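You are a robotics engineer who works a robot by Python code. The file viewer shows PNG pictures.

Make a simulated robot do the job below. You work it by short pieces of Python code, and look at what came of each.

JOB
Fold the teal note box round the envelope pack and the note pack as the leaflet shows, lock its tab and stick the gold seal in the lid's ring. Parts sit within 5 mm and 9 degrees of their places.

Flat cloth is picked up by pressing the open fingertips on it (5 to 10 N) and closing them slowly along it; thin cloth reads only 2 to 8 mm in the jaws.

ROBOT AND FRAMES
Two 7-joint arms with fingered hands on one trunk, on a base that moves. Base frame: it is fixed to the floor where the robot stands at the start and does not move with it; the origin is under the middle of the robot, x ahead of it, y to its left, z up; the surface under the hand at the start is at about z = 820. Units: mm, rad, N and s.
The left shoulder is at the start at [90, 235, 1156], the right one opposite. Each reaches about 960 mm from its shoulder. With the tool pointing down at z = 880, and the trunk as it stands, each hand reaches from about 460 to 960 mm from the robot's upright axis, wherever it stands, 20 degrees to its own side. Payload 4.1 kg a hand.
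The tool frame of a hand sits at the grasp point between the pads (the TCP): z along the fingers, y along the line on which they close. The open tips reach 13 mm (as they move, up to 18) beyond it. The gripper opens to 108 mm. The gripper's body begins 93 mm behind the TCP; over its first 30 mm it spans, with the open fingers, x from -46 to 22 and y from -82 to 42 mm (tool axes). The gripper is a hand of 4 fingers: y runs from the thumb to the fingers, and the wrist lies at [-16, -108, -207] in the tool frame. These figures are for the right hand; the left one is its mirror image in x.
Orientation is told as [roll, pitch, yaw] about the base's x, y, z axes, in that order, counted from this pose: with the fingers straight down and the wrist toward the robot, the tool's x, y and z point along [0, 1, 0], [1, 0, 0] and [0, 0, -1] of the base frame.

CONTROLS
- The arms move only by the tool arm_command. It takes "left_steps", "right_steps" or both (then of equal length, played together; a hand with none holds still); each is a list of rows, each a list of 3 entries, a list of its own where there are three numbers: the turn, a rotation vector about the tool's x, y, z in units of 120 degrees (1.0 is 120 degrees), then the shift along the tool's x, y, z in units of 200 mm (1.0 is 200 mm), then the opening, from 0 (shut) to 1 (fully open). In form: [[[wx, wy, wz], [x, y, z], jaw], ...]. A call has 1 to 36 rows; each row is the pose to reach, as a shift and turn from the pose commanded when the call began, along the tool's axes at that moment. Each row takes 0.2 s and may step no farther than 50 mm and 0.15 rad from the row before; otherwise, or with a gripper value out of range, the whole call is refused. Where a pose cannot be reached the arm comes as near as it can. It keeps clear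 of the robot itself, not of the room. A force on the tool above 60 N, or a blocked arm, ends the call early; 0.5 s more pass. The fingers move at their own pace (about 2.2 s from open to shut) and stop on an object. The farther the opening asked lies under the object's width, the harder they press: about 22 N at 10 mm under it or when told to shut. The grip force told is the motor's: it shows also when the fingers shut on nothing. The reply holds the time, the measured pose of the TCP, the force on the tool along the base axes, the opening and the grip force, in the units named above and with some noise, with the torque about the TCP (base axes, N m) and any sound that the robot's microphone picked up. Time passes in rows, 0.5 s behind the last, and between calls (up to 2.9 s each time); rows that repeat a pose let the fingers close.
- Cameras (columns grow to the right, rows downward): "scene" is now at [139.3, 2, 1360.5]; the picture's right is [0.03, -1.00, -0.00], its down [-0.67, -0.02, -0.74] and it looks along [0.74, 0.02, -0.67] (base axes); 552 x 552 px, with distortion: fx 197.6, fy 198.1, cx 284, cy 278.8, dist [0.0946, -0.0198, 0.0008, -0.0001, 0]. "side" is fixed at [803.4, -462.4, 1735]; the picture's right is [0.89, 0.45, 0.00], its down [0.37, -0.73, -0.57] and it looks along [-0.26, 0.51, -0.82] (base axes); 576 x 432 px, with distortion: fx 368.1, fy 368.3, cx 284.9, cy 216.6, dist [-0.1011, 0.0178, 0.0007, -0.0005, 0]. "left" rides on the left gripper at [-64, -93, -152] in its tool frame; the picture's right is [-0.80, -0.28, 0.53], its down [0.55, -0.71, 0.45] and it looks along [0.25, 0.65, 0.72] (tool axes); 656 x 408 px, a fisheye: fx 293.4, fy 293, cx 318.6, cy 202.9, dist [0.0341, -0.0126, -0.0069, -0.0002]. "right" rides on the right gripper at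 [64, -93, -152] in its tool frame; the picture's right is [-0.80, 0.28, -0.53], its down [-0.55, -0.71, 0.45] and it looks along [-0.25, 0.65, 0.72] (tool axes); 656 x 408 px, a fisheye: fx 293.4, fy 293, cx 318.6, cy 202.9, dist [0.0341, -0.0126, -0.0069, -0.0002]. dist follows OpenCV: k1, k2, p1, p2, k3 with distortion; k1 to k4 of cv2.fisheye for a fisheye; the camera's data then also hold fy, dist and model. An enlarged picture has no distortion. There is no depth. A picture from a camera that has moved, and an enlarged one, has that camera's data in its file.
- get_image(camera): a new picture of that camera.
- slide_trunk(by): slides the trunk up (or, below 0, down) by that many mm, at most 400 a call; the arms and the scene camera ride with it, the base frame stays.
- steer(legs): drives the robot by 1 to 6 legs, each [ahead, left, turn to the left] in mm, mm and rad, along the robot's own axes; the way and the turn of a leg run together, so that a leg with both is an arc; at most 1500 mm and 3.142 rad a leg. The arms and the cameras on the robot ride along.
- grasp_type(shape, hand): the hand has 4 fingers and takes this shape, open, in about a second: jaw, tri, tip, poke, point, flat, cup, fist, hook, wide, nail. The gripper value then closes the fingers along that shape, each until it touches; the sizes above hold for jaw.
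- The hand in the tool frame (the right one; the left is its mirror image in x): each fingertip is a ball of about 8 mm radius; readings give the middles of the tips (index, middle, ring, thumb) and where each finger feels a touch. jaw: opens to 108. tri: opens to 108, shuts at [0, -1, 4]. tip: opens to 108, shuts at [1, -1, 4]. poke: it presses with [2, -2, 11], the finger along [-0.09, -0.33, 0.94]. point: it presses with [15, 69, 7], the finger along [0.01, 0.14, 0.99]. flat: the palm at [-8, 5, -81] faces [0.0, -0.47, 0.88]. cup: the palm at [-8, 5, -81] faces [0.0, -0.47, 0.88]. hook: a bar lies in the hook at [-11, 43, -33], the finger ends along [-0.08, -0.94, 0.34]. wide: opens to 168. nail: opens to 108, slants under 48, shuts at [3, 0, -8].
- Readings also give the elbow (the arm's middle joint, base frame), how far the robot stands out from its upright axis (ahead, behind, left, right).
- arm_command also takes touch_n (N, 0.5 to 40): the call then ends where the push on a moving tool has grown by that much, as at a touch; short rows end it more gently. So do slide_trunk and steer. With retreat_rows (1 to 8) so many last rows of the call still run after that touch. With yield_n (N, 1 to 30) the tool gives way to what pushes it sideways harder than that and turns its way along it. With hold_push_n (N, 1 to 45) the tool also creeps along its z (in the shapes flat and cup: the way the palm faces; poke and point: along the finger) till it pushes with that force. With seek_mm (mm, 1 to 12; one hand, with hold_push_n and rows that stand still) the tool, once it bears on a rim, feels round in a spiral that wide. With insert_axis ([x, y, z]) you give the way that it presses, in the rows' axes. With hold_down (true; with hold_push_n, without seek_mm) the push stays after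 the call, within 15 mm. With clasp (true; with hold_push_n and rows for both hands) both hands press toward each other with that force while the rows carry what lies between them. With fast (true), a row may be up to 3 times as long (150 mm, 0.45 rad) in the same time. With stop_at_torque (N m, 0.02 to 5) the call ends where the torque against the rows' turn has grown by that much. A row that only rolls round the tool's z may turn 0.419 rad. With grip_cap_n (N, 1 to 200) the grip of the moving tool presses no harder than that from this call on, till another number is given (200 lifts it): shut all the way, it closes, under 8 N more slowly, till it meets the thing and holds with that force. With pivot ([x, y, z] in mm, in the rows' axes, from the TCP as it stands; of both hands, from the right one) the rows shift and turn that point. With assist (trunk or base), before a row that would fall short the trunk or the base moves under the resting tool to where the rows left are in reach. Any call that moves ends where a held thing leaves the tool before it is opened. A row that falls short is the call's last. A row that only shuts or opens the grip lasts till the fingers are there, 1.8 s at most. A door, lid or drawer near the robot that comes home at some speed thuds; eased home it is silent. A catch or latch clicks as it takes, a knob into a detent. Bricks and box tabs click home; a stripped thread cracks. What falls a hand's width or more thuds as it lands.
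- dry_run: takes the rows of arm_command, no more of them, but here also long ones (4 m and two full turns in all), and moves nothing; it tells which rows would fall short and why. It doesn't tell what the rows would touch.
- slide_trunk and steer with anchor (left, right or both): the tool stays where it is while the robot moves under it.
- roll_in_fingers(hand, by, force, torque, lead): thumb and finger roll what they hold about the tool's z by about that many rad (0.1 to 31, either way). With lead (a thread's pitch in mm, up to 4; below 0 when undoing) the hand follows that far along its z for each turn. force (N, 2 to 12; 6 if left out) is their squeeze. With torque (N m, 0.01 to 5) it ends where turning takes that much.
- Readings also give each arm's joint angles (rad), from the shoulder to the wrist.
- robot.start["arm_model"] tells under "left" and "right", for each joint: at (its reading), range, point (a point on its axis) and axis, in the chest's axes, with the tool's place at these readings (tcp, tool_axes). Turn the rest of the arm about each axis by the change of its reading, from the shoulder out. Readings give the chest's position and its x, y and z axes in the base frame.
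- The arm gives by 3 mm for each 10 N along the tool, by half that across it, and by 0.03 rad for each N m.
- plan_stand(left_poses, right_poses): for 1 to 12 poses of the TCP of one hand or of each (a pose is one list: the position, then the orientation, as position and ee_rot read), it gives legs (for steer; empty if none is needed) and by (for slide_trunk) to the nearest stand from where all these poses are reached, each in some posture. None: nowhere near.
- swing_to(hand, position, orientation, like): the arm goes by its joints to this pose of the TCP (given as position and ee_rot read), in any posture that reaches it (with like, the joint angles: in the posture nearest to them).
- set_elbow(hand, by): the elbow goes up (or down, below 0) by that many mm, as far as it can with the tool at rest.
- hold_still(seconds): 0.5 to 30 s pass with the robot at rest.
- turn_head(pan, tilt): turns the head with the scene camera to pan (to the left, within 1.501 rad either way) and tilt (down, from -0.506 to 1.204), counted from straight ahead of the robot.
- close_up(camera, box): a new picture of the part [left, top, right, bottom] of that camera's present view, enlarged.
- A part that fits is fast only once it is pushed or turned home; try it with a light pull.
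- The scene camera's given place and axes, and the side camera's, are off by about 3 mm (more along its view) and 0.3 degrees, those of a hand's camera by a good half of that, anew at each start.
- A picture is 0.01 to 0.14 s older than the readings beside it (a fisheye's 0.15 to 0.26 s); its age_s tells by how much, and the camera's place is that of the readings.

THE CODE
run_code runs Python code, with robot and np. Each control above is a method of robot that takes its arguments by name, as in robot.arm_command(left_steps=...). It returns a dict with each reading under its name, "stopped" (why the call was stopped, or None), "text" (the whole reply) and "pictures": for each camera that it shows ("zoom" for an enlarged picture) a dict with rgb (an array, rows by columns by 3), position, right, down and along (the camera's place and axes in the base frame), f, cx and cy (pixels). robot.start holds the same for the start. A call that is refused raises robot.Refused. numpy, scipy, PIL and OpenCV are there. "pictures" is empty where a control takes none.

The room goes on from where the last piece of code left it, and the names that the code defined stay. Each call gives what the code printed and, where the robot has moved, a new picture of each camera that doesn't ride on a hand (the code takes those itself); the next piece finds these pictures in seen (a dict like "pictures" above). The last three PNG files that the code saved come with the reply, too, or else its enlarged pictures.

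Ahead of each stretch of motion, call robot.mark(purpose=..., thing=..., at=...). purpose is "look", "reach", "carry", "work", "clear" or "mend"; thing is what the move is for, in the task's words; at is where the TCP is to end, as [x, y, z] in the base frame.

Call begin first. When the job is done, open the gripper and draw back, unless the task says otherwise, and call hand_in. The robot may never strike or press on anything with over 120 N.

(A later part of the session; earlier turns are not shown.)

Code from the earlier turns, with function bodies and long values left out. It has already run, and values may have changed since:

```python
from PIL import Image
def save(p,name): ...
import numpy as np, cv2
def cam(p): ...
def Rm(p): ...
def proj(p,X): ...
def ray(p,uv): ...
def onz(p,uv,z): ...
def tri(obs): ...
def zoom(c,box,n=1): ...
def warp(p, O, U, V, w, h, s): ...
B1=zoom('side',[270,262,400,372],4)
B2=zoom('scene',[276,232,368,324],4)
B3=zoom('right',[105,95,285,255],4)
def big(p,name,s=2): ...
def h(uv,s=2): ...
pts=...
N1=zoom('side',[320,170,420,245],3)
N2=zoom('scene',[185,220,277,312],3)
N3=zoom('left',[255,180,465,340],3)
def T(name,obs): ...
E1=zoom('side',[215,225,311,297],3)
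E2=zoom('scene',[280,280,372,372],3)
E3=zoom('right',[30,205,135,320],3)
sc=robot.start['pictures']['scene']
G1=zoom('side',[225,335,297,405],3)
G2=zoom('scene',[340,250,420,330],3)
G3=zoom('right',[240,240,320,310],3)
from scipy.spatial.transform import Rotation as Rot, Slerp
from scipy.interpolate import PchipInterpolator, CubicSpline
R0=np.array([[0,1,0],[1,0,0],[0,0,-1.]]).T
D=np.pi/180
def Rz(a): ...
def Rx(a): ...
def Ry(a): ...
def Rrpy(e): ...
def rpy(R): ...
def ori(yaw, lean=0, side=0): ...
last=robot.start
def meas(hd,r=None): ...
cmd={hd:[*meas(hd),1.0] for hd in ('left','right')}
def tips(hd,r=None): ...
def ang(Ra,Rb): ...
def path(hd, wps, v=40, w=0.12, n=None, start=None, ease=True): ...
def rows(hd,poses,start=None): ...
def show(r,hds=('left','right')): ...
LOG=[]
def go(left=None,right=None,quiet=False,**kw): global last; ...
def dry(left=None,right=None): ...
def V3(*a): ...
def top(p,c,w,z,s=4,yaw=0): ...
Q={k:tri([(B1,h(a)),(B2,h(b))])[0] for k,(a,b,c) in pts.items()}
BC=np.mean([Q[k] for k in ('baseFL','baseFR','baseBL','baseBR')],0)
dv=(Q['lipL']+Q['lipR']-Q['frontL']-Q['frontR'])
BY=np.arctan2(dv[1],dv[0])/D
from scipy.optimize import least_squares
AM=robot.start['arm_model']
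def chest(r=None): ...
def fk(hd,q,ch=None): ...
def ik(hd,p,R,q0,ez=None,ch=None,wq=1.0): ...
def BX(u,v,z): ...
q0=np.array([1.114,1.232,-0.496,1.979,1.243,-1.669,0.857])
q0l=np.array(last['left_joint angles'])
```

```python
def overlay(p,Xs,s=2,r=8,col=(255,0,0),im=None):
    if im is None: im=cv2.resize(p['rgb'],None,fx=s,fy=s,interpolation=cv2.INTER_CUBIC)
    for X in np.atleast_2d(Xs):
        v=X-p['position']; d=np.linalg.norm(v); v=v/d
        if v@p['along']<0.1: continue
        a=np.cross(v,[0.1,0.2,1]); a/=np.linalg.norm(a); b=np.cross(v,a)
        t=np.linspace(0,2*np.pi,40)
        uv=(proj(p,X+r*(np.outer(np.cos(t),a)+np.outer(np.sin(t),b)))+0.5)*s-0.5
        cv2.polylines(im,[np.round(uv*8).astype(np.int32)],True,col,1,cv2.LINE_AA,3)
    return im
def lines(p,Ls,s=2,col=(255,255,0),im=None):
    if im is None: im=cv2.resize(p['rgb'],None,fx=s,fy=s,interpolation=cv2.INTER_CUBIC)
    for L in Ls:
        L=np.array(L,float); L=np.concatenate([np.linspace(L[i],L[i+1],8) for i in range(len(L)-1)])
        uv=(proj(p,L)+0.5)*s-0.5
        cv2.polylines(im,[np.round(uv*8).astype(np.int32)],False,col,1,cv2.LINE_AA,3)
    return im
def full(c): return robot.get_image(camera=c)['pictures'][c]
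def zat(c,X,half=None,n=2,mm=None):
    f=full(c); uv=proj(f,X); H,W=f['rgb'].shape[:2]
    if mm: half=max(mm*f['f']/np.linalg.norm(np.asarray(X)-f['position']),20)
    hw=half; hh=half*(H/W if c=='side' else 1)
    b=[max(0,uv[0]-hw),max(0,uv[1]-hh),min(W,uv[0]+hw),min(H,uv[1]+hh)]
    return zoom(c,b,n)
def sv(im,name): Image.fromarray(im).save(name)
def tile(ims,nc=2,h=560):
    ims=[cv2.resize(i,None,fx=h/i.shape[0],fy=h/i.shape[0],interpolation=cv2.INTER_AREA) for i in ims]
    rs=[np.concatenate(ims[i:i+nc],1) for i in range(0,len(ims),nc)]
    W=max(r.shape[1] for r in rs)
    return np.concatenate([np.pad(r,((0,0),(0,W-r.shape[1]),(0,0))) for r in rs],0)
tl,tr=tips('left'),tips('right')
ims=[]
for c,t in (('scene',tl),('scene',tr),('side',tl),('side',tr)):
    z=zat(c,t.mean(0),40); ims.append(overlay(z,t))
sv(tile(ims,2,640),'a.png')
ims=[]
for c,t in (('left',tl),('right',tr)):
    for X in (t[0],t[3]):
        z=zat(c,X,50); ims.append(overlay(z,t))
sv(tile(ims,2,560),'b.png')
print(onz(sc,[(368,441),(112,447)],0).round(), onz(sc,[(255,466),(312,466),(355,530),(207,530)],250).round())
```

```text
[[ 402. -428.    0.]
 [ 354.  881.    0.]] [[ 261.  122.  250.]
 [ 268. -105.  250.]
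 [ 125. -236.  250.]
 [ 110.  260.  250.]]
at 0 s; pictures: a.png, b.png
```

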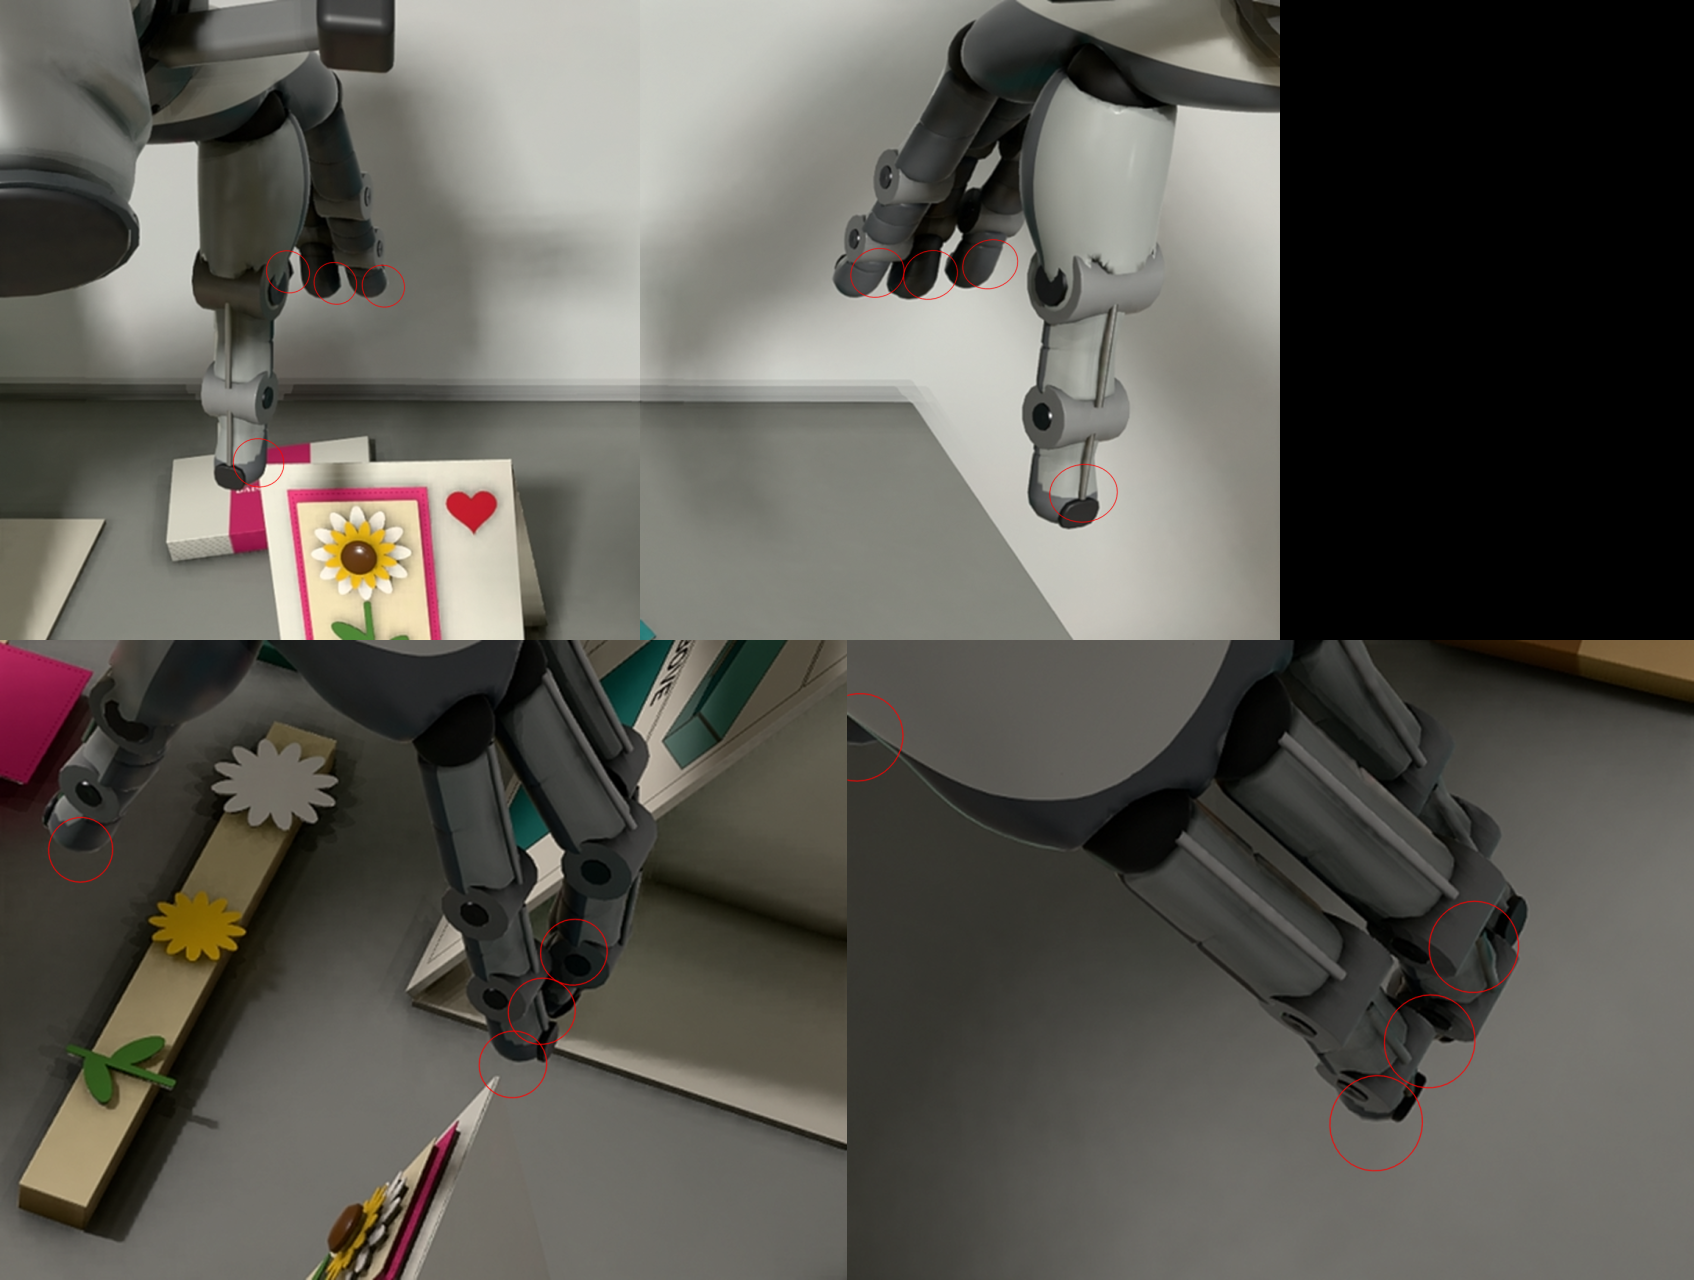

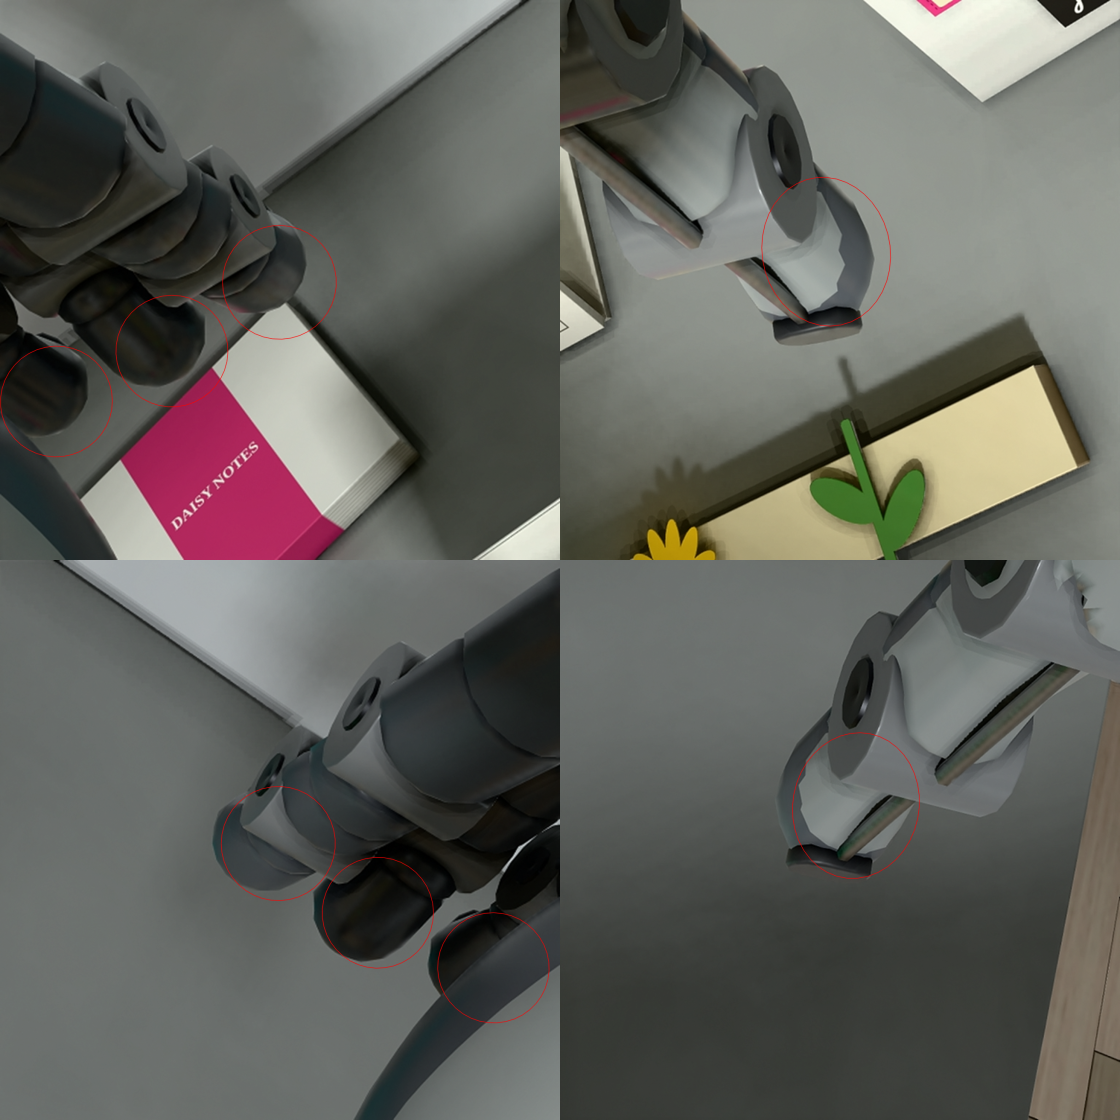

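```python
zs=[zat(c,t.mean(0),40,1) for c,t in (('scene',tl),('scene',tr),('side',tl),('side',tr))]
zh=[zat(c,X,50,1) for c,t in (('left',tl),('right',tr)) for X in (t[0],t[3])]
def t_(uv,ox,oy,s): return h((uv[0]-ox,uv[1]-oy),s)
s1=640/552; s2=640/435; s3=560/656
KN=[('scene',zs[0],t_((241,462),0,0,s1),tl[3]),('scene',zs[0],t_((367,279),0,0,s1),tl[0]),('scene',zs[0],t_((320,276),0,0,s1),tl[1]),
('scene',zs[1],t_((1062,496),640,0,s1),tr[3]),('scene',zs[1],t_((860,273),640,0,s1),tr[0]),('scene',zs[1],t_((912,274),640,0,s1),tr[1]),('scene',zs[1],t_((973,264),640,0,s1),tr[2]),
('side',zs[2],t_((82,820),0,640,s2),tl[3]),('side',zs[2],t_((520,1030),0,640,s2),tl[0]),('side',zs[3],t_((1380,1078),847,640,s2),tr[0]),
('left',zh[0],t_((254,260),0,0,s3),tl[0]),('left',zh[0],t_((153,334),0,0,s3),tl[1]),('left',zh[1],t_((805,255),560,0,s3),tl[3]),
('right',zh[2],t_((268,837),0,560,s3),tr[0]),('right',zh[2],t_((370,907),0,560,s3),tr[1]),('right',zh[3],t_((846,800),560,560,s3),tr[3])]
OB={}
for k,(a,b,c) in pts.items(): OB[k]=[('side',B1,h(a)),('scene',B2,h(b)),('right',B3,h(c))]
OB['nFL']=[('side',N1,h((804,258))),('scene',N2,h((276,586)))]
OB['nBL']=[('side',N1,h((1075,303))),('scene',N2,h((286,462)))]
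OB['nBR']=[('side',N1,h((1067,611))),('scene',N2,h((576,428))),('left',N3,h((268,205),1.5))]
OB['nFR']=[('side',N1,h((783,562))),('left',N3,h((353,305),1.5))]
OB['cTL']=[('side',N1,h((402,79))),('scene',N2,h((415,470))),('left',N3,h((260,502),1.5))]
OB['cTR']=[('side',N1,h((274,394))),('scene',N2,h((789,462))),('left',N3,h((624,243),1.5))]
OB['cFR']=[('side',N1,h((21,649))),('scene',N2,h((822,932))),('left',N3,h((886,586),1.5))]
OB['eNL']=[('side',E1,h((354,185))),('scene',E2,h((203,734))),('right',E3,h((176,607),1.5))]
OB['eFL']=[('side',E1,h((805,286))),('scene',E2,h((109,378))),('right',E3,h((553,187),1.5))]
OB['eFR']=[('side',E1,h((720,576))),('scene',E2,h((379,339))),('right',E3,h((871,279),1.5))]
OB['eNR']=[('scene',E2,h((508,683))),('right',E3,h((614,677),1.5))]
OB['rBL']=[('side',G1,h((713,254))),('scene',G2,h((328,545))),('right',G3,h((281,274),1.5))]
OB['rFL']=[('side',G1,h((615,207))),('scene',G2,h((353,604))),('right',G3,h((216,419),1.5))]
OB['rFR']=[('side',G1,h((428,595))),('scene',G2,h((653,603))),('right',G3,h((728,693),1.5))]
OB['rBR']=[('side',G1,h((528,648))),('scene',G2,h((624,545))),('right',G3,h((775,547),1.5))]
OB['seal']=[('side',G1,h((572,421))),('scene',G2,h((490,572))),('right',G3,h((509,485),1.5))]
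CN=['scene','side','left','right']
CAL={c:np.zeros(6) for c in CN}
def fix(c,p,x=None):
    x=CAL[c] if x is None else x
    M=Rm(p); q=dict(p); q['position']=p['position']+M.T@x[:3]
    M2=Rot.from_rotvec(x[3:]).as_matrix()@M; q['right'],q['down'],q['along']=M2; return q
keys=list(OB); flat=[i for i,k in enumerate(keys) if k in pts]
def err(p,uv,X):
    d=(X-p['position'])@p['along']; return (proj(p,X)-uv)*d/p['f']
def f(x):
    e=[]; cs={c:x[6*i:6*i+6]*[1,1,1,1e-3,1e-3,1e-3] for i,c in enumerate(CN)}; X=x[25:].reshape(-1,3)
    for c,sp,sr in (('scene',3.5,5.2),('side',3.5,5.2),('left',1.8,3.6),('right',1.8,3.6)):
        e+=list(cs[c][:3]/sp)+list(cs[c][3:]*1e3/sr)
    for i,k in enumerate(keys):
        for c,p,uv in OB[k]: e+=list(err(fix(c,p,cs[c]),uv,X[i])/0.5)
    for c,p,uv,Y in KN: e+=list(err(fix(c,p,cs[c]),uv,Y)/1.0)
    e+=list((X[flat,2]-x[24])/0.4)
    return np.array(e)
x0=np.r_[np.zeros(24),823,np.concatenate([tri([(p,uv) for c,p,uv in OB[k]])[0] for k in keys])]
s=least_squares(f,x0,loss='soft_l1'); print(np.sqrt(np.mean(s.fun**2)),'z blank',s.x[24])
for i,c in enumerate(CN): CAL[c]=s.x[6*i:6*i+6]*[1,1,1,1e-3,1e-3,1e-3]; print(c,s.x[6*i:6*i+6])
Q=dict(zip(keys,s.x[25:].reshape(-1,3)))
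for c,p,uv,Y in KN: print(c,err(fix(c,p),uv,Y).round(1),end='; ')
BC=np.mean([Q[k] for k in ('baseFL','baseFR','baseBL','baseBR')],0)
dv=(Q['lipL']+Q['lipR']-Q['frontL']-Q['frontR']); BY=np.arctan2(dv[1],dv[0])/D
print('\n',BC,BY)
for k,X in Q.items():
    d=Rz(-BY)@(X-BC); print(k,'u %.1f v %.1f'%(-d[1],d[0]),X.round(1))
```

```text
2.03821410736161 z blank 821.6772915630631
scene [ 1.69  1.27  1.19 -1.23 -6.61  2.42]
side [ 1.4   2.68  0.94  4.95  2.07 -0.29]
left [ 3.68  1.81  1.66 -0.64  3.97  1.  ]
right [ 1.32  0.07 -1.8   1.97  2.4   1.92]
scene [-0.1 -1.1]; scene [0.2 1.3]; scene [-0.3  1.3]; scene [ 0.8 -0.9]; scene [ 0.3 -0. ]; scene [0.6 0.4]; scene [0.  0.3]; side [ 0.2 -0.4]; side [-1.   0.7]; side [ 16.8 -29.7]; left [0.7 1.3]; left [-0.3  0.7]; left [-0.5 -1.4]; right [0.6 0.4]; right [0.1 0.3]; right [ 0.4 -1.2]; 
 [ 719.32 -139.87  821.64] 23.224733111644078
frontL u -61.9 v -78.4 [ 622.8 -114.   821.6]
frontR u 62.0 v -78.3 [ 671.8 -227.7  821.7]
baseFL u -62.3 v -44.8 [ 653.5 -100.3  821.5]
baseFR u 62.2 v -45.0 [ 702.5 -214.8  821.8]
baseBL u -62.2 v 45.0 [736.1 -65.  821.6]
baseBR u 62.3 v 44.8 [ 785.  -179.4  821.7]
LflapF u -125.7 v -34.7 [637.9 -38.  821.7]
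LflapB u -125.8 v 34.6 [701.5 -10.6 821.7]
LmidF u -93.9 v -44.6 [641.3 -71.2 821.7]
LmidB u -94.3 v 44.5 [723.  -35.7 821.7]
RflapF u 125.7 v -34.5 [ 737.2 -269.   821.7]
RflapB u 125.8 v 34.8 [ 801.  -241.8  821.7]
RmidF u 94.5 v -44.5 [ 715.7 -244.3  821.6]
RmidB u 95.0 v 44.4 [ 797.5 -209.6  821.7]
lipL u -61.9 v 180.6 [860.8 -11.8 821.7]
lipR u 62.0 v 181.2 [ 910.3 -125.4  821.6]
tabL u -12.4 v 200.1 [898.3 -49.6 821.6]
tabR u 13.3 v 200.1 [908.5 -73.2 821.5]
slotLin u -19.8 v -55.5 [ 660.5 -143.5  821.9]
slotRin u 20.0 v -55.4 [ 676.3 -180.1  821.7]
slotLout u -20.0 v -64.3 [ 652.4 -146.8  821.7]
slotRout u 20.2 v -64.5 [ 668.  -183.8  821.8]
nFL u -408.6 v 236.2 [775.2 328.7 833.2]
nBL u -397.2 v 308.8 [846.5 346.9 833.5]
nBR u -293.6 v 292.2 [872.  245.1 833.4]
nFR u -304.0 v 219.8 [801.4 226.2 834.7]
cTL u -354.9 v 103.3 [674.3 227.  959.9]
cTR u -256.3 v 69.3 [682.  123.  959.6]
cFR u -273.5 v 21.4 [631.1 119.9 820.7]
eNL u -203.7 v -199.9 [455.3 -31.5 833.3]
eFL u -182.7 v -90.7 [563.9  -7.7 833.4]
eFR u -106.7 v -105.0 [580.7 -83.2 832.9]
eNR u -127.2 v -214.3 [ 472.2 -107.5  832.2]
rBL u 111.7 v -94.4 [ 676.7 -279.7  831.9]
rFL u 103.9 v -114.8 [ 654.8 -280.6  831.8]
rFR u 178.0 v -143.8 [ 657.4 -360.1  832.1]
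rBR u 186.0 v -123.6 [ 679.1 -359.6  832.1]
seal u 145.0 v -119.2 [ 666.9 -320.1  832.7]
at 0 s; pictures: 118_zoom.png, 120_zoom.png, 122_zoom.png
```

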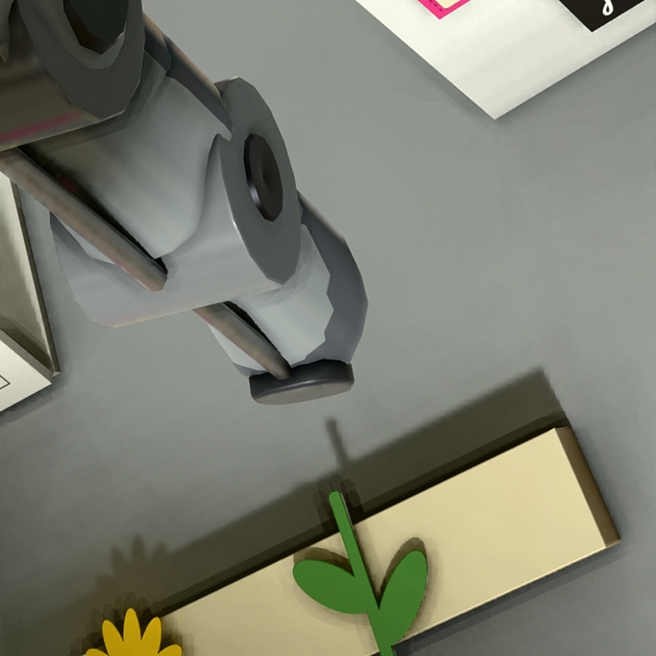

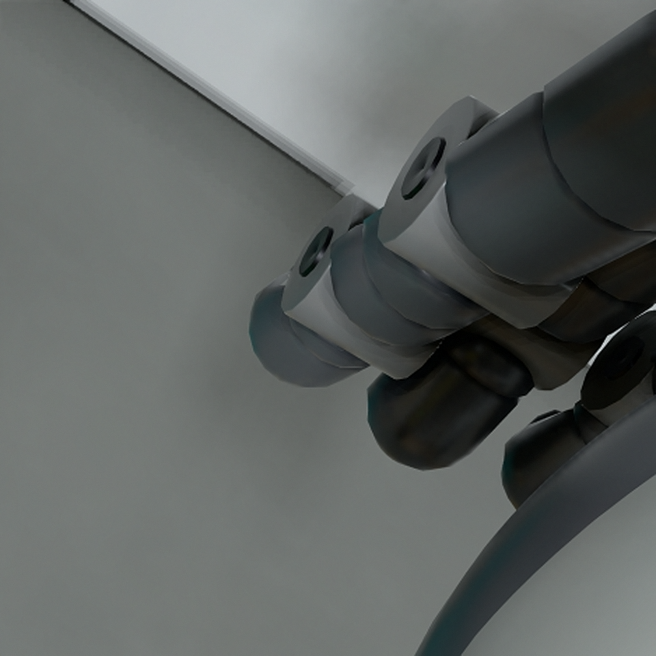

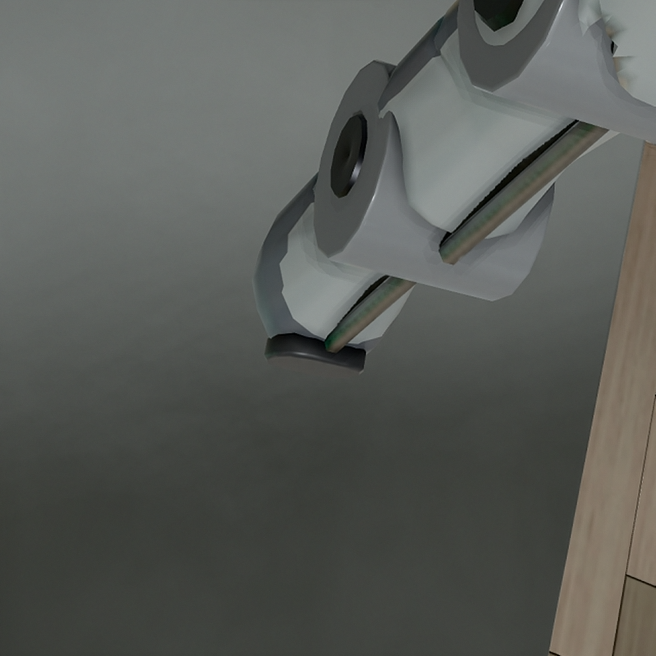

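```python
print(proj(zs[3],tr[0]),KN[9][2],zs[3]['rgb'].shape)
KN.pop(9)
s=least_squares(f,s.x,loss='soft_l1'); print(np.sqrt(np.mean(s.fun**2)),'z blank',s.x[24])
for i,c in enumerate(CN): CAL[c]=s.x[6*i:6*i+6]*[1,1,1,1e-3,1e-3,1e-3]; print(c,s.x[6*i:6*i+6])
Q=dict(zip(keys,s.x[25:].reshape(-1,3)))
BC=np.mean([Q[k] for k in ('baseFL','baseFR','baseBL','baseBR')],0)
dv=(Q['lipL']+Q['lipR']-Q['frontL']-Q['frontR']); BY=np.arctan2(dv[1],dv[0])/D
EC=np.mean([Q[k] for k in ('eNL','eFL','eFR','eNR')],0); NC=np.mean([Q[k] for k in ('nFL','nBL','nBR','nFR')],0)
print(BC,BY,EC,NC,Q['seal'])
qe,e,J=ik('right',V3(EC[0],EC[1],930),ori(102.4),q0,1100); print(qe,e,J.round())
qa=np.array(last['right_joint angles'])
for t in np.linspace(0,1,9):
    a,b,J=fk('right',qa+(qe-qa)*t); print(a.round(),b[:,2].round(2),J[3].round(),J[5].round())
```

```text
[425.56 208.02] (362.11328125, 297.54296875) (435, 576, 3)
0.4948446716492422 z blank 820.9039815586139
scene [ 1.97  1.22  0.76 -0.85 -6.24  2.34]
side [0.74 4.55 0.08 3.56 1.35 0.36]
left [ 3.8   1.79  1.74 -0.42  4.57  0.96]
right [ 1.36  0.14 -1.57  2.08  2.13  2.27]
[ 719.74 -140.11  820.86] 23.2424877780254 [518.17 -57.65 832.21] [824.25 287.23 833.14] [ 667.35 -320.62  831.86]
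[ 1.14  0.91 -0.96  2.09  1.76 -1.16 -0.46] 0.017270615492994915 [[  70. -166. 1144.]
 [  89. -236. 1156.]
 [ 175. -310. 1138.]
 [ 395. -461. 1098.]
 [ 448. -365. 1114.]
 [ 557. -160. 1137.]
 [ 550. -128. 1093.]]
[ 563. -256. 1093.] [ 0.  0. -1.] [ 317. -545. 1167.] [ 454. -273. 1299.]
[ 491. -119. 1124.] [-0.27  0.52 -0.81] [ 329. -536. 1158.] [ 445. -262. 1303.]
[ 431.  -39. 1227.] [-0.53  0.81 -0.25] [ 340. -527. 1149.] [ 450. -257. 1310.]
[ 446.  -24. 1346.] [-0.44  0.79  0.43] [ 350. -517. 1140.] [ 468. -254. 1311.]
[ 541.  -42. 1402.] [0.08 0.59 0.8 ] [ 360. -507. 1132.] [ 496. -248. 1300.]
[ 659.  -56. 1347.] [0.69 0.41 0.6 ] [ 370. -496. 1123.] [ 527. -235. 1276.]
[ 713.  -50. 1199.] [ 0.95  0.31 -0.06] [ 379. -485. 1115.] [ 552. -215. 1237.]
[ 659.  -42. 1033.] [ 0.65  0.22 -0.73] [ 387. -473. 1106.] [ 563. -189. 1189.]
[518. -58. 930.] [ 0. -0. -1.] [ 395. -461. 1098.] [ 557. -160. 1137.]
at 0 s; pictures: none, as the robot has not moved
```

```python
def do(r,hds=('left','right'),sync=()):
    global last
    last=r; LOG.append(r)
    for hd in sync: cmd[hd][0],cmd[hd][1]=meas(hd,r)
    show(r,hds); return r
robot.mark(purpose='reach',thing='envelope pack',at=[float(EC[0]),float(EC[1]),838])
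do(robot.grasp_type(shape='tri',hand='right'),('right',))
tp=V3(EC[0],EC[1],925); tR=ori(102.4)
try:
    r=robot.swing_to(hand='right',position=tp.tolist(),orientation=rpy(tR).tolist(),like=qe.tolist())
    cmd['right']=[tp,tR,1.0]; do(r,('right',))
except robot.Refused as e: print('refused',e)
```

```text
t 0.9 stopped: None
right p [567.5, -257.5, 1087.9] rpy [0.  0.1 0.1] F [-0.1, -0.6, -0.2] open 105.5 grip 0.1 elb [317.2, -543.6, 1166.4]
   tips [[10.9, 60.7, 3.6], [-10.0, 62.2, 4.4], [-27.5, -7.0, -58.3], [-7.3, -61.1, 2.2]] err [ 0.1 -0.5  0. ] 0.0 q [1.112, 1.232, -0.496, 1.977, -1.899, 1.669, -2.286]
t 6.1 stopped: None
right p [517.3, -57.2, 924.7] rpy [  0.1  -0.2 102.3] F [0.6, -0.8, -0.1] open 105.5 grip 0.1 elb [391.9, -461.5, 1094.6]
   tips [[10.9, 60.7, 3.6], [-10.0, 62.2, 4.4], [-27.4, -7.8, -60.3], [-7.3, -61.1, 2.2]] err [-0.9  0.4 -0.3] 0.22 q [1.127, 0.913, -0.953, 2.108, 1.754, -1.161, -0.452]
at 6 s; pictures: scene, side
```

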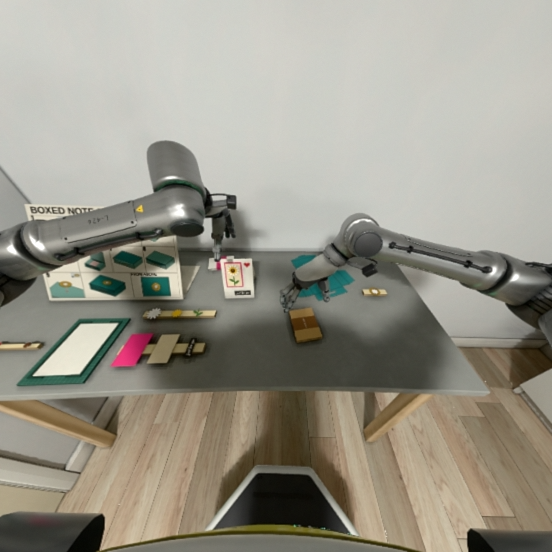

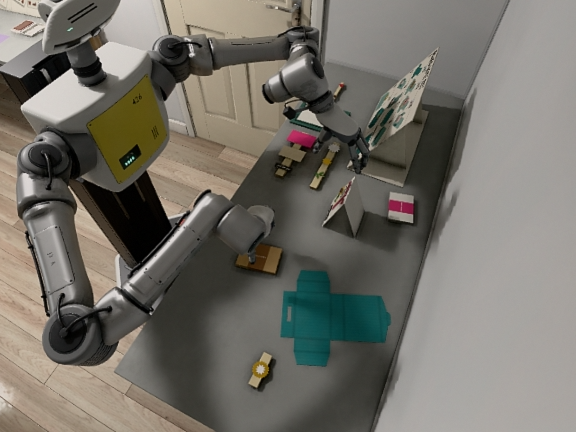

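```python
def rect(c,yaw,L,W,z):
    Rr=Rz(yaw); return np.array([V3(c[0],c[1],z)+Rr@V3(a*L/2,b*W/2,0) for a,b in ((1,1),(1,-1),(-1,-1),(-1,1),(1,1))])
def Z(c,X,half=None,n=2,mm=None): return fix(c,zat(c,X,half,n,mm))
go(right=path('right',[(V3(EC[0],EC[1],860),tR,0.86)],v=25))
z=Z('right',EC,mm=75); im=lines(z,[rect(EC,12.4,111.3,77.5,832.3)],1.5); sv(overlay(z,tips('right'),1.5,im=im),'a.png')
z=Z('scene',EC,45); im=lines(z,[rect(EC,12.4,111.3,77.5,832.3)],1.5); sv(overlay(z,tips('right'),1.5,im=im),'b.png')
print(tips('right'))
```

```text
t 7.4 stopped: None
right p [519.0, -57.0, 858.9] rpy [  0.2  -0.2 102.3] F [0.0, -0.1, -0.2] open 100.6 grip 0.1 elb [387.1, -459.1, 1056.6]
   tips [[9.3, 55.8, 5.1], [-9.5, 56.0, 4.2], [-27.4, -7.8, -60.3], [-7.5, -55.1, 3.4]] err [ 0.8  0.6 -1.1] 0.27 q [1.033, 0.876, -1.018, 2.079, 1.644, -1.108, -0.506]
  > right joints allow a turn about the tool's z of: [2.793, -2.967]
[[ 498.03   -4.44  854.  ]
 [ 516.36   -0.25  854.84]
 [ 547.65  -58.94  919.09]
 [ 538.03 -109.24  855.31]]
at 8 s; pictures: scene, side, a.png, b.png
```

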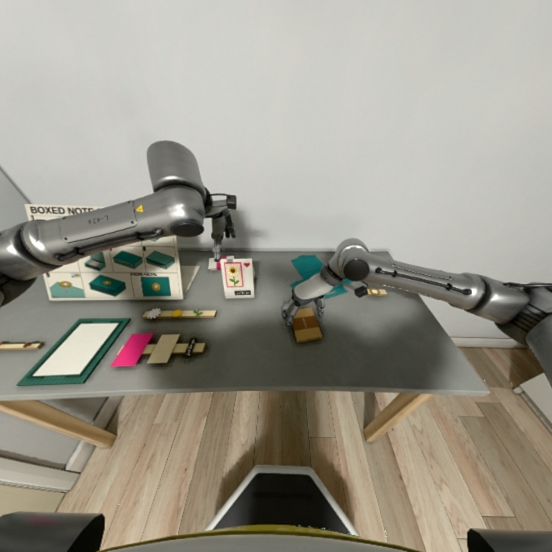

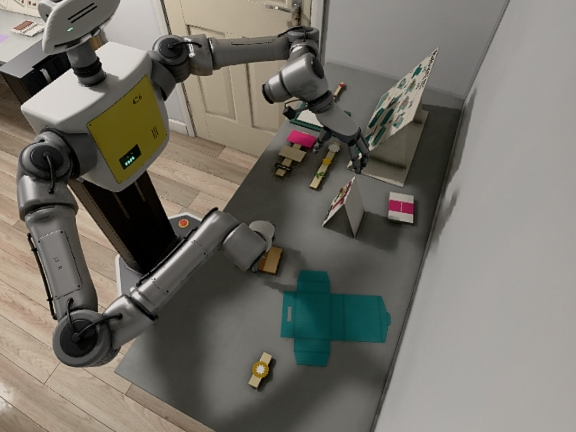

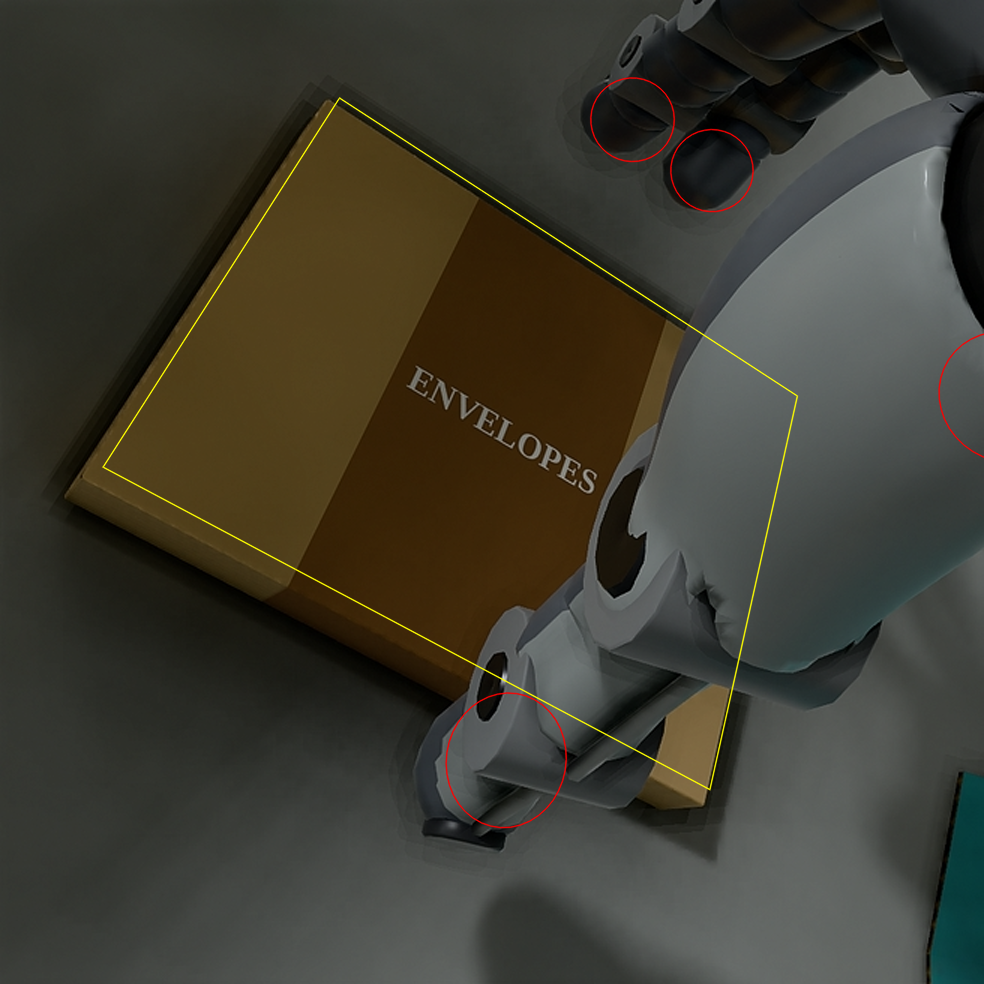

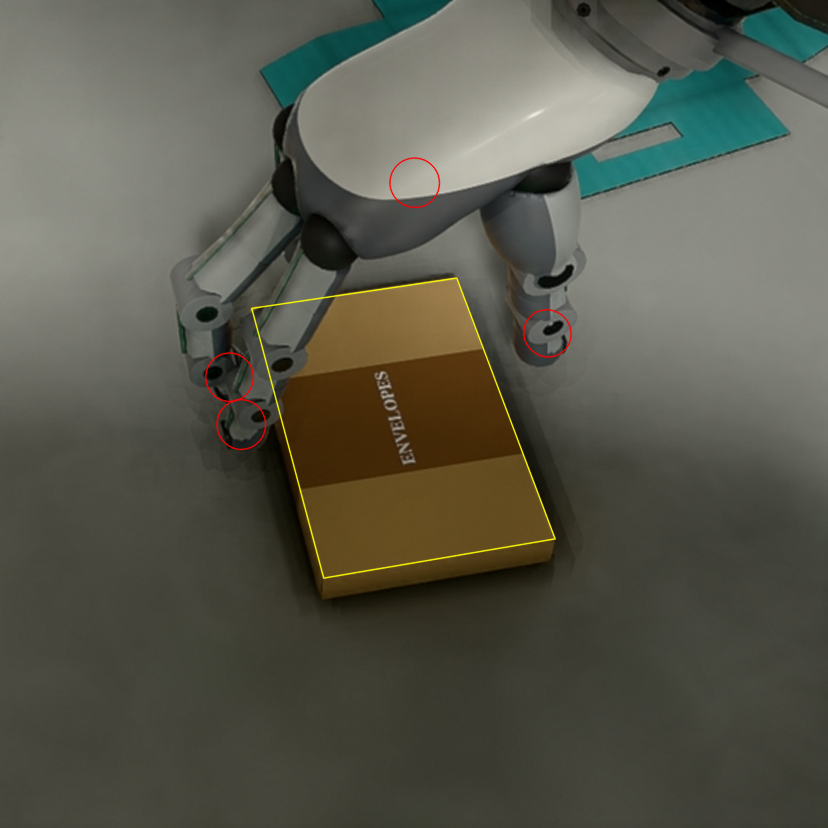

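```python
r=robot.get_image(camera='right'); print(r.keys()); print(r['text']); print(cam(r['pictures']['right']))
r=robot.get_image(camera='right'); print(cam(r['pictures']['right']))
r=robot.dry_run(right_steps=[[[0,0,0],[0,0,0],0.86]]); print(r['text']); print(r.keys())
```

```text
dict_keys(['stopped', 'text', 'taken', 'pictures'])
taken
{'position': array([ 475.1, -164.2, 1013.2]), 'right': array([0.72, 0.45, 0.53]), 'down': array([ 0.69, -0.57, -0.45]), 'along': array([ 0.1 ,  0.69, -0.72]), 'f': 293.4, 'cx': 318.6, 'cy': 202.9, 'fy': 293.0, 'dist': array([ 0.03, -0.01, -0.01, -0.  ]), 'model': 'fisheye', 'age_s': 0.161}
{'position': array([ 475.1, -164.2, 1013.2]), 'right': array([0.72, 0.45, 0.53]), 'down': array([ 0.69, -0.57, -0.45]), 'along': array([ 0.1 ,  0.69, -0.72]), 'f': 293.4, 'cx': 318.6, 'cy': 202.9, 'fy': 293.0, 'dist': array([ 0.03, -0.01, -0.01, -0.  ]), 'model': 'fisheye', 'age_s': 0.161}
every row is in reach
right fingertips at the last pose, as now bent (base frame): [[498.0, -8.0, 855.0], [517.0, -4.0, 855.0], [546.0, -60.0, 920.0], [535.0, -107.0, 856.0]]
dict_keys(['stopped', 'text', 'every row is in reach', 'right fingertips at the last pose, as now bent (base frame)', 'pictures'])
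at 8 s; pictures: scene, side
```

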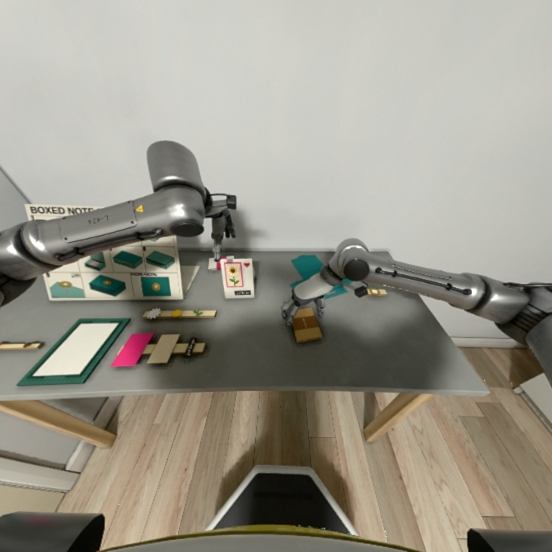

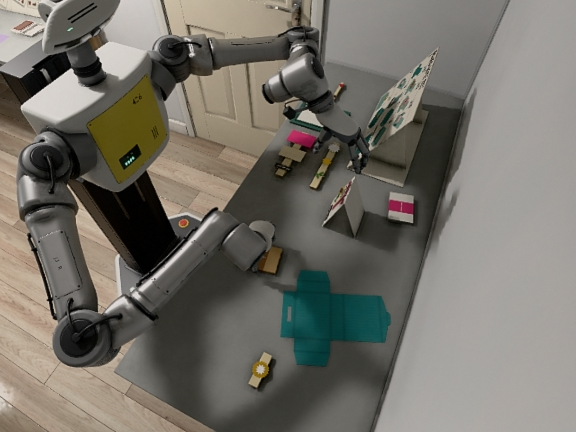

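```python
gp=V3(EC[0],EC[1],834.5)+tR[:,0]*2.5
go(right=path('right',[(gp,tR,0.84)],v=8),touch_n=5)
if not last['stopped']:
    go(right=[(gp,tR,0.55)]*3,grip_cap_n=10)
print(tips('right'))
z=Z('scene',EC,45); im=lines(z,[rect(EC,12.4,111.3,77.5,832.3)],1.5); sv(overlay(z,tips('right'),1.5,im=im),'b.png')
z=Z('right',EC,mm=75); im=lines(z,[rect(EC,12.4,111.3,77.5,832.3)],1.5); sv(overlay(z,tips('right'),1.5,im=im),'a.png')
```

```text
t 9.1 stopped: None
right p [516.3, -57.4, 834.6] rpy [  0.2  -0.2 102.3] F [0.3, -0.6, 0.3] open 91.0 grip 0.1 elb [380.5, -458.7, 1041.1]
   tips [[10.1, 52.8, 5.3], [-10.1, 53.5, 3.9], [-27.4, -7.6, -59.4], [-6.8, -53.2, 2.9]] err [0.6 0.8 0.1] 0.27 q [0.997, 0.862, -1.042, 2.068, 1.6, -1.086, -0.524]
  > right joints allow a turn about the tool's z of: [1.92, -2.967]
t 10.8 stopped: None
right p [516.3, -57.4, 834.4] rpy [  0.1  -0.2 102.3] F [0.4, -0.4, 0.8] open 72.9 grip 10.2 elb [380.5, -458.7, 1041.1]
   tips [[8.8, 43.2, 4.1], [-10.8, 44.4, 3.4], [-27.0, -6.9, -66.8], [-5.0, -44.0, 2.4]] err [ 0.6  0.8 -0.1] 0.22 q [0.997, 0.86, -1.044, 2.068, 1.599, -1.086, -0.524]
  > left_mean force: [0.02, -0.13, 0.08]
  > right_mean force: [-0.06, 0.09, 0.14]
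  > right_touch: [[9.0, 37.6, 3.8], [-10.1, 38.4, 3.8], -, [-4.8, -39.0, 3.7]]
  > right joints allow a turn about the tool's z of: [1.92, -2.967]
[[498.51 -17.05 830.44]
 [517.41 -11.71 831.12]
 [544.26 -58.58 901.15]
 [530.53 -99.32 831.86]]
at 11 s; pictures: scene, side, b.png, a.png
```

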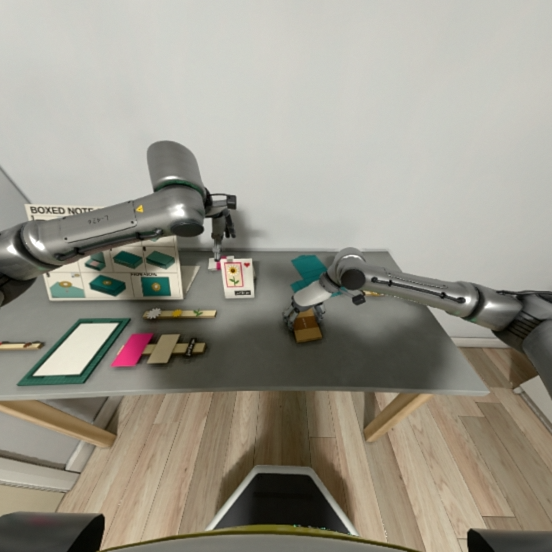

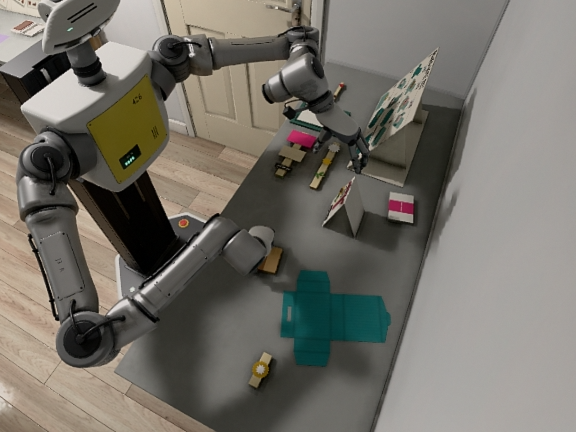

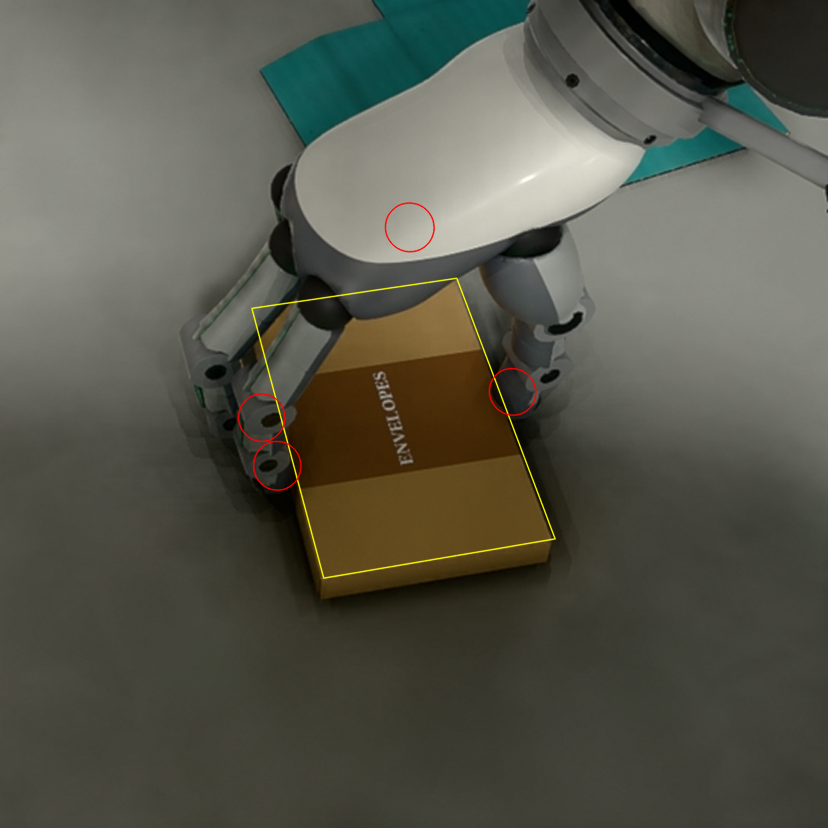

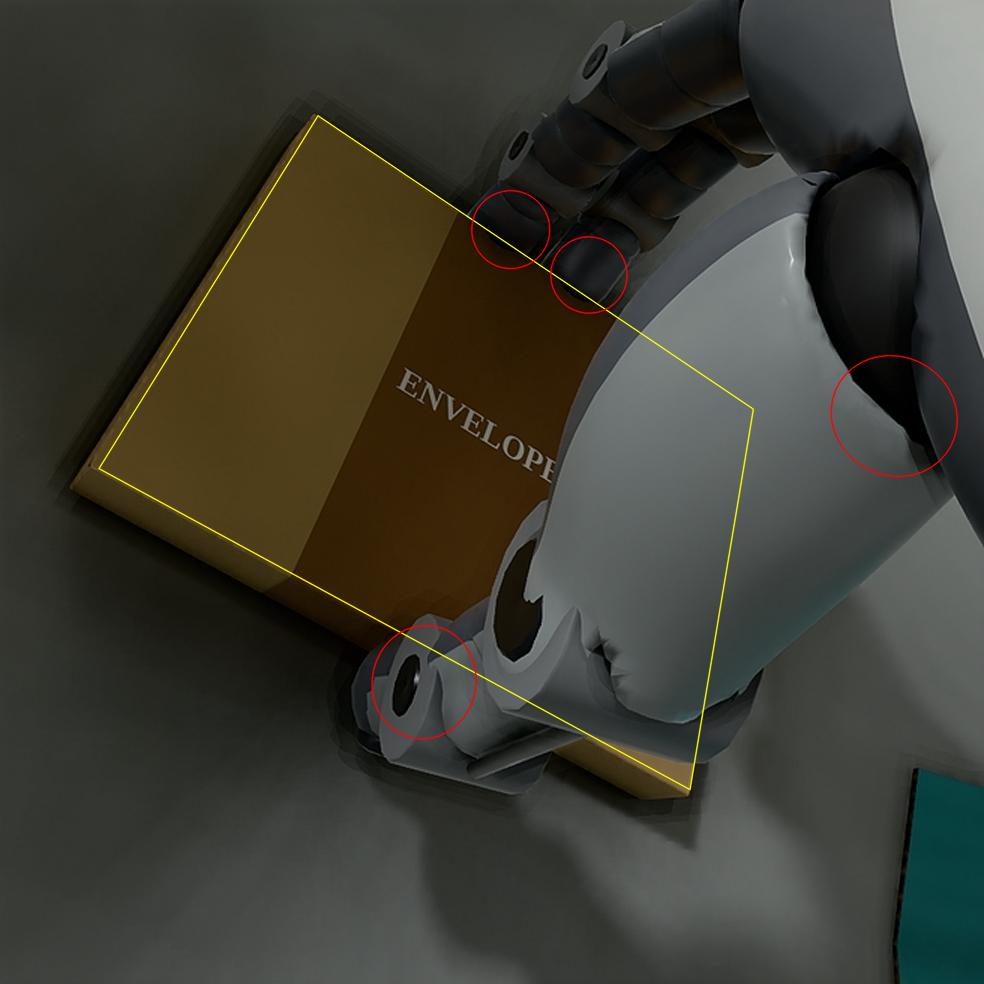

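```python
pR=ori(BY+0.1); pp=V3(BC[0],BC[1],846)+pR[:,0]*1.8
robot.mark(purpose='carry',thing='envelope pack',at=[float(pp[0]),float(pp[1]),836])
ps=path('right',[(gp+V3(3,-1,30),ori(101),None),(V3(620,-100,880),ori(62),None),(pp+V3(-3,1,14),ori(BY+2),None),(pp,pR,None)],v=32,w=0.11)
print(len(ps)); go(right=ps+[ps[-1]]*1)
def blank(z=None):
    z=BC[2] if z is None else z
    o=[(-62,-78.4),(62,-78.4),(62.2,-45),(94.5,-44.5),(125.7,-34.6),(125.7,34.6),(94.5,44.5),(62.2,45),(62,181),(20,191),(13,200),(-13,200),(-20,191),(-62,181),(-62.2,45),(-94.5,44.5),(-125.7,34.6),(-125.7,-34.6),(-94.5,-44.5),(-62.2,-45),(-62,-78.4)]
    return [[BX(u,v,z) for u,v in o],[BX(u,v,z) for u,v in ((-62.2,-45),(62.2,-45),(62.2,45),(-62.2,45),(-62.2,-45))]]
zt=832.2+846-834.5
for c,nm,kw in (('scene','a.png',dict(half=40)),('side','b.png',dict(half=48)),('right','c.png',dict(mm=100))):
    z=Z(c,BX(0,0,830),**kw); im=lines(z,blank(),2,(255,0,0)); im=lines(z,[rect(BC,BY,77.5,111.3,zt)],2,im=im); sv(im,nm)
```

```text
17
t 14.8 stopped: None
right p [720.2, -138.9, 844.9] rpy [-0.2 -0.1 23.2] F [0.8, 0.3, -0.6] open 72.1 grip 9.9 elb [385.1, -440.4, 1020.5]
   tips [[9.9, 43.7, 3.5], [-8.8, 43.4, 4.3], [-26.9, -4.4, -71.7], [-5.0, -44.0, 2.4]] err [ 1.2 -0.4 -1.1] 0.23 q [0.958, 0.785, -0.988, 1.77, 0.796, -1.134, 0.742]
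  > right_touch: [[10.0, 39.7, 4.9], [-9.4, 38.9, 3.3], -, [-5.5, -39.6, 3.0]]
  > right joints allow a turn about the tool's z of: [2.793, -1.92]
at 15 s; pictures: scene, side, a.png, b.png, c.png
```

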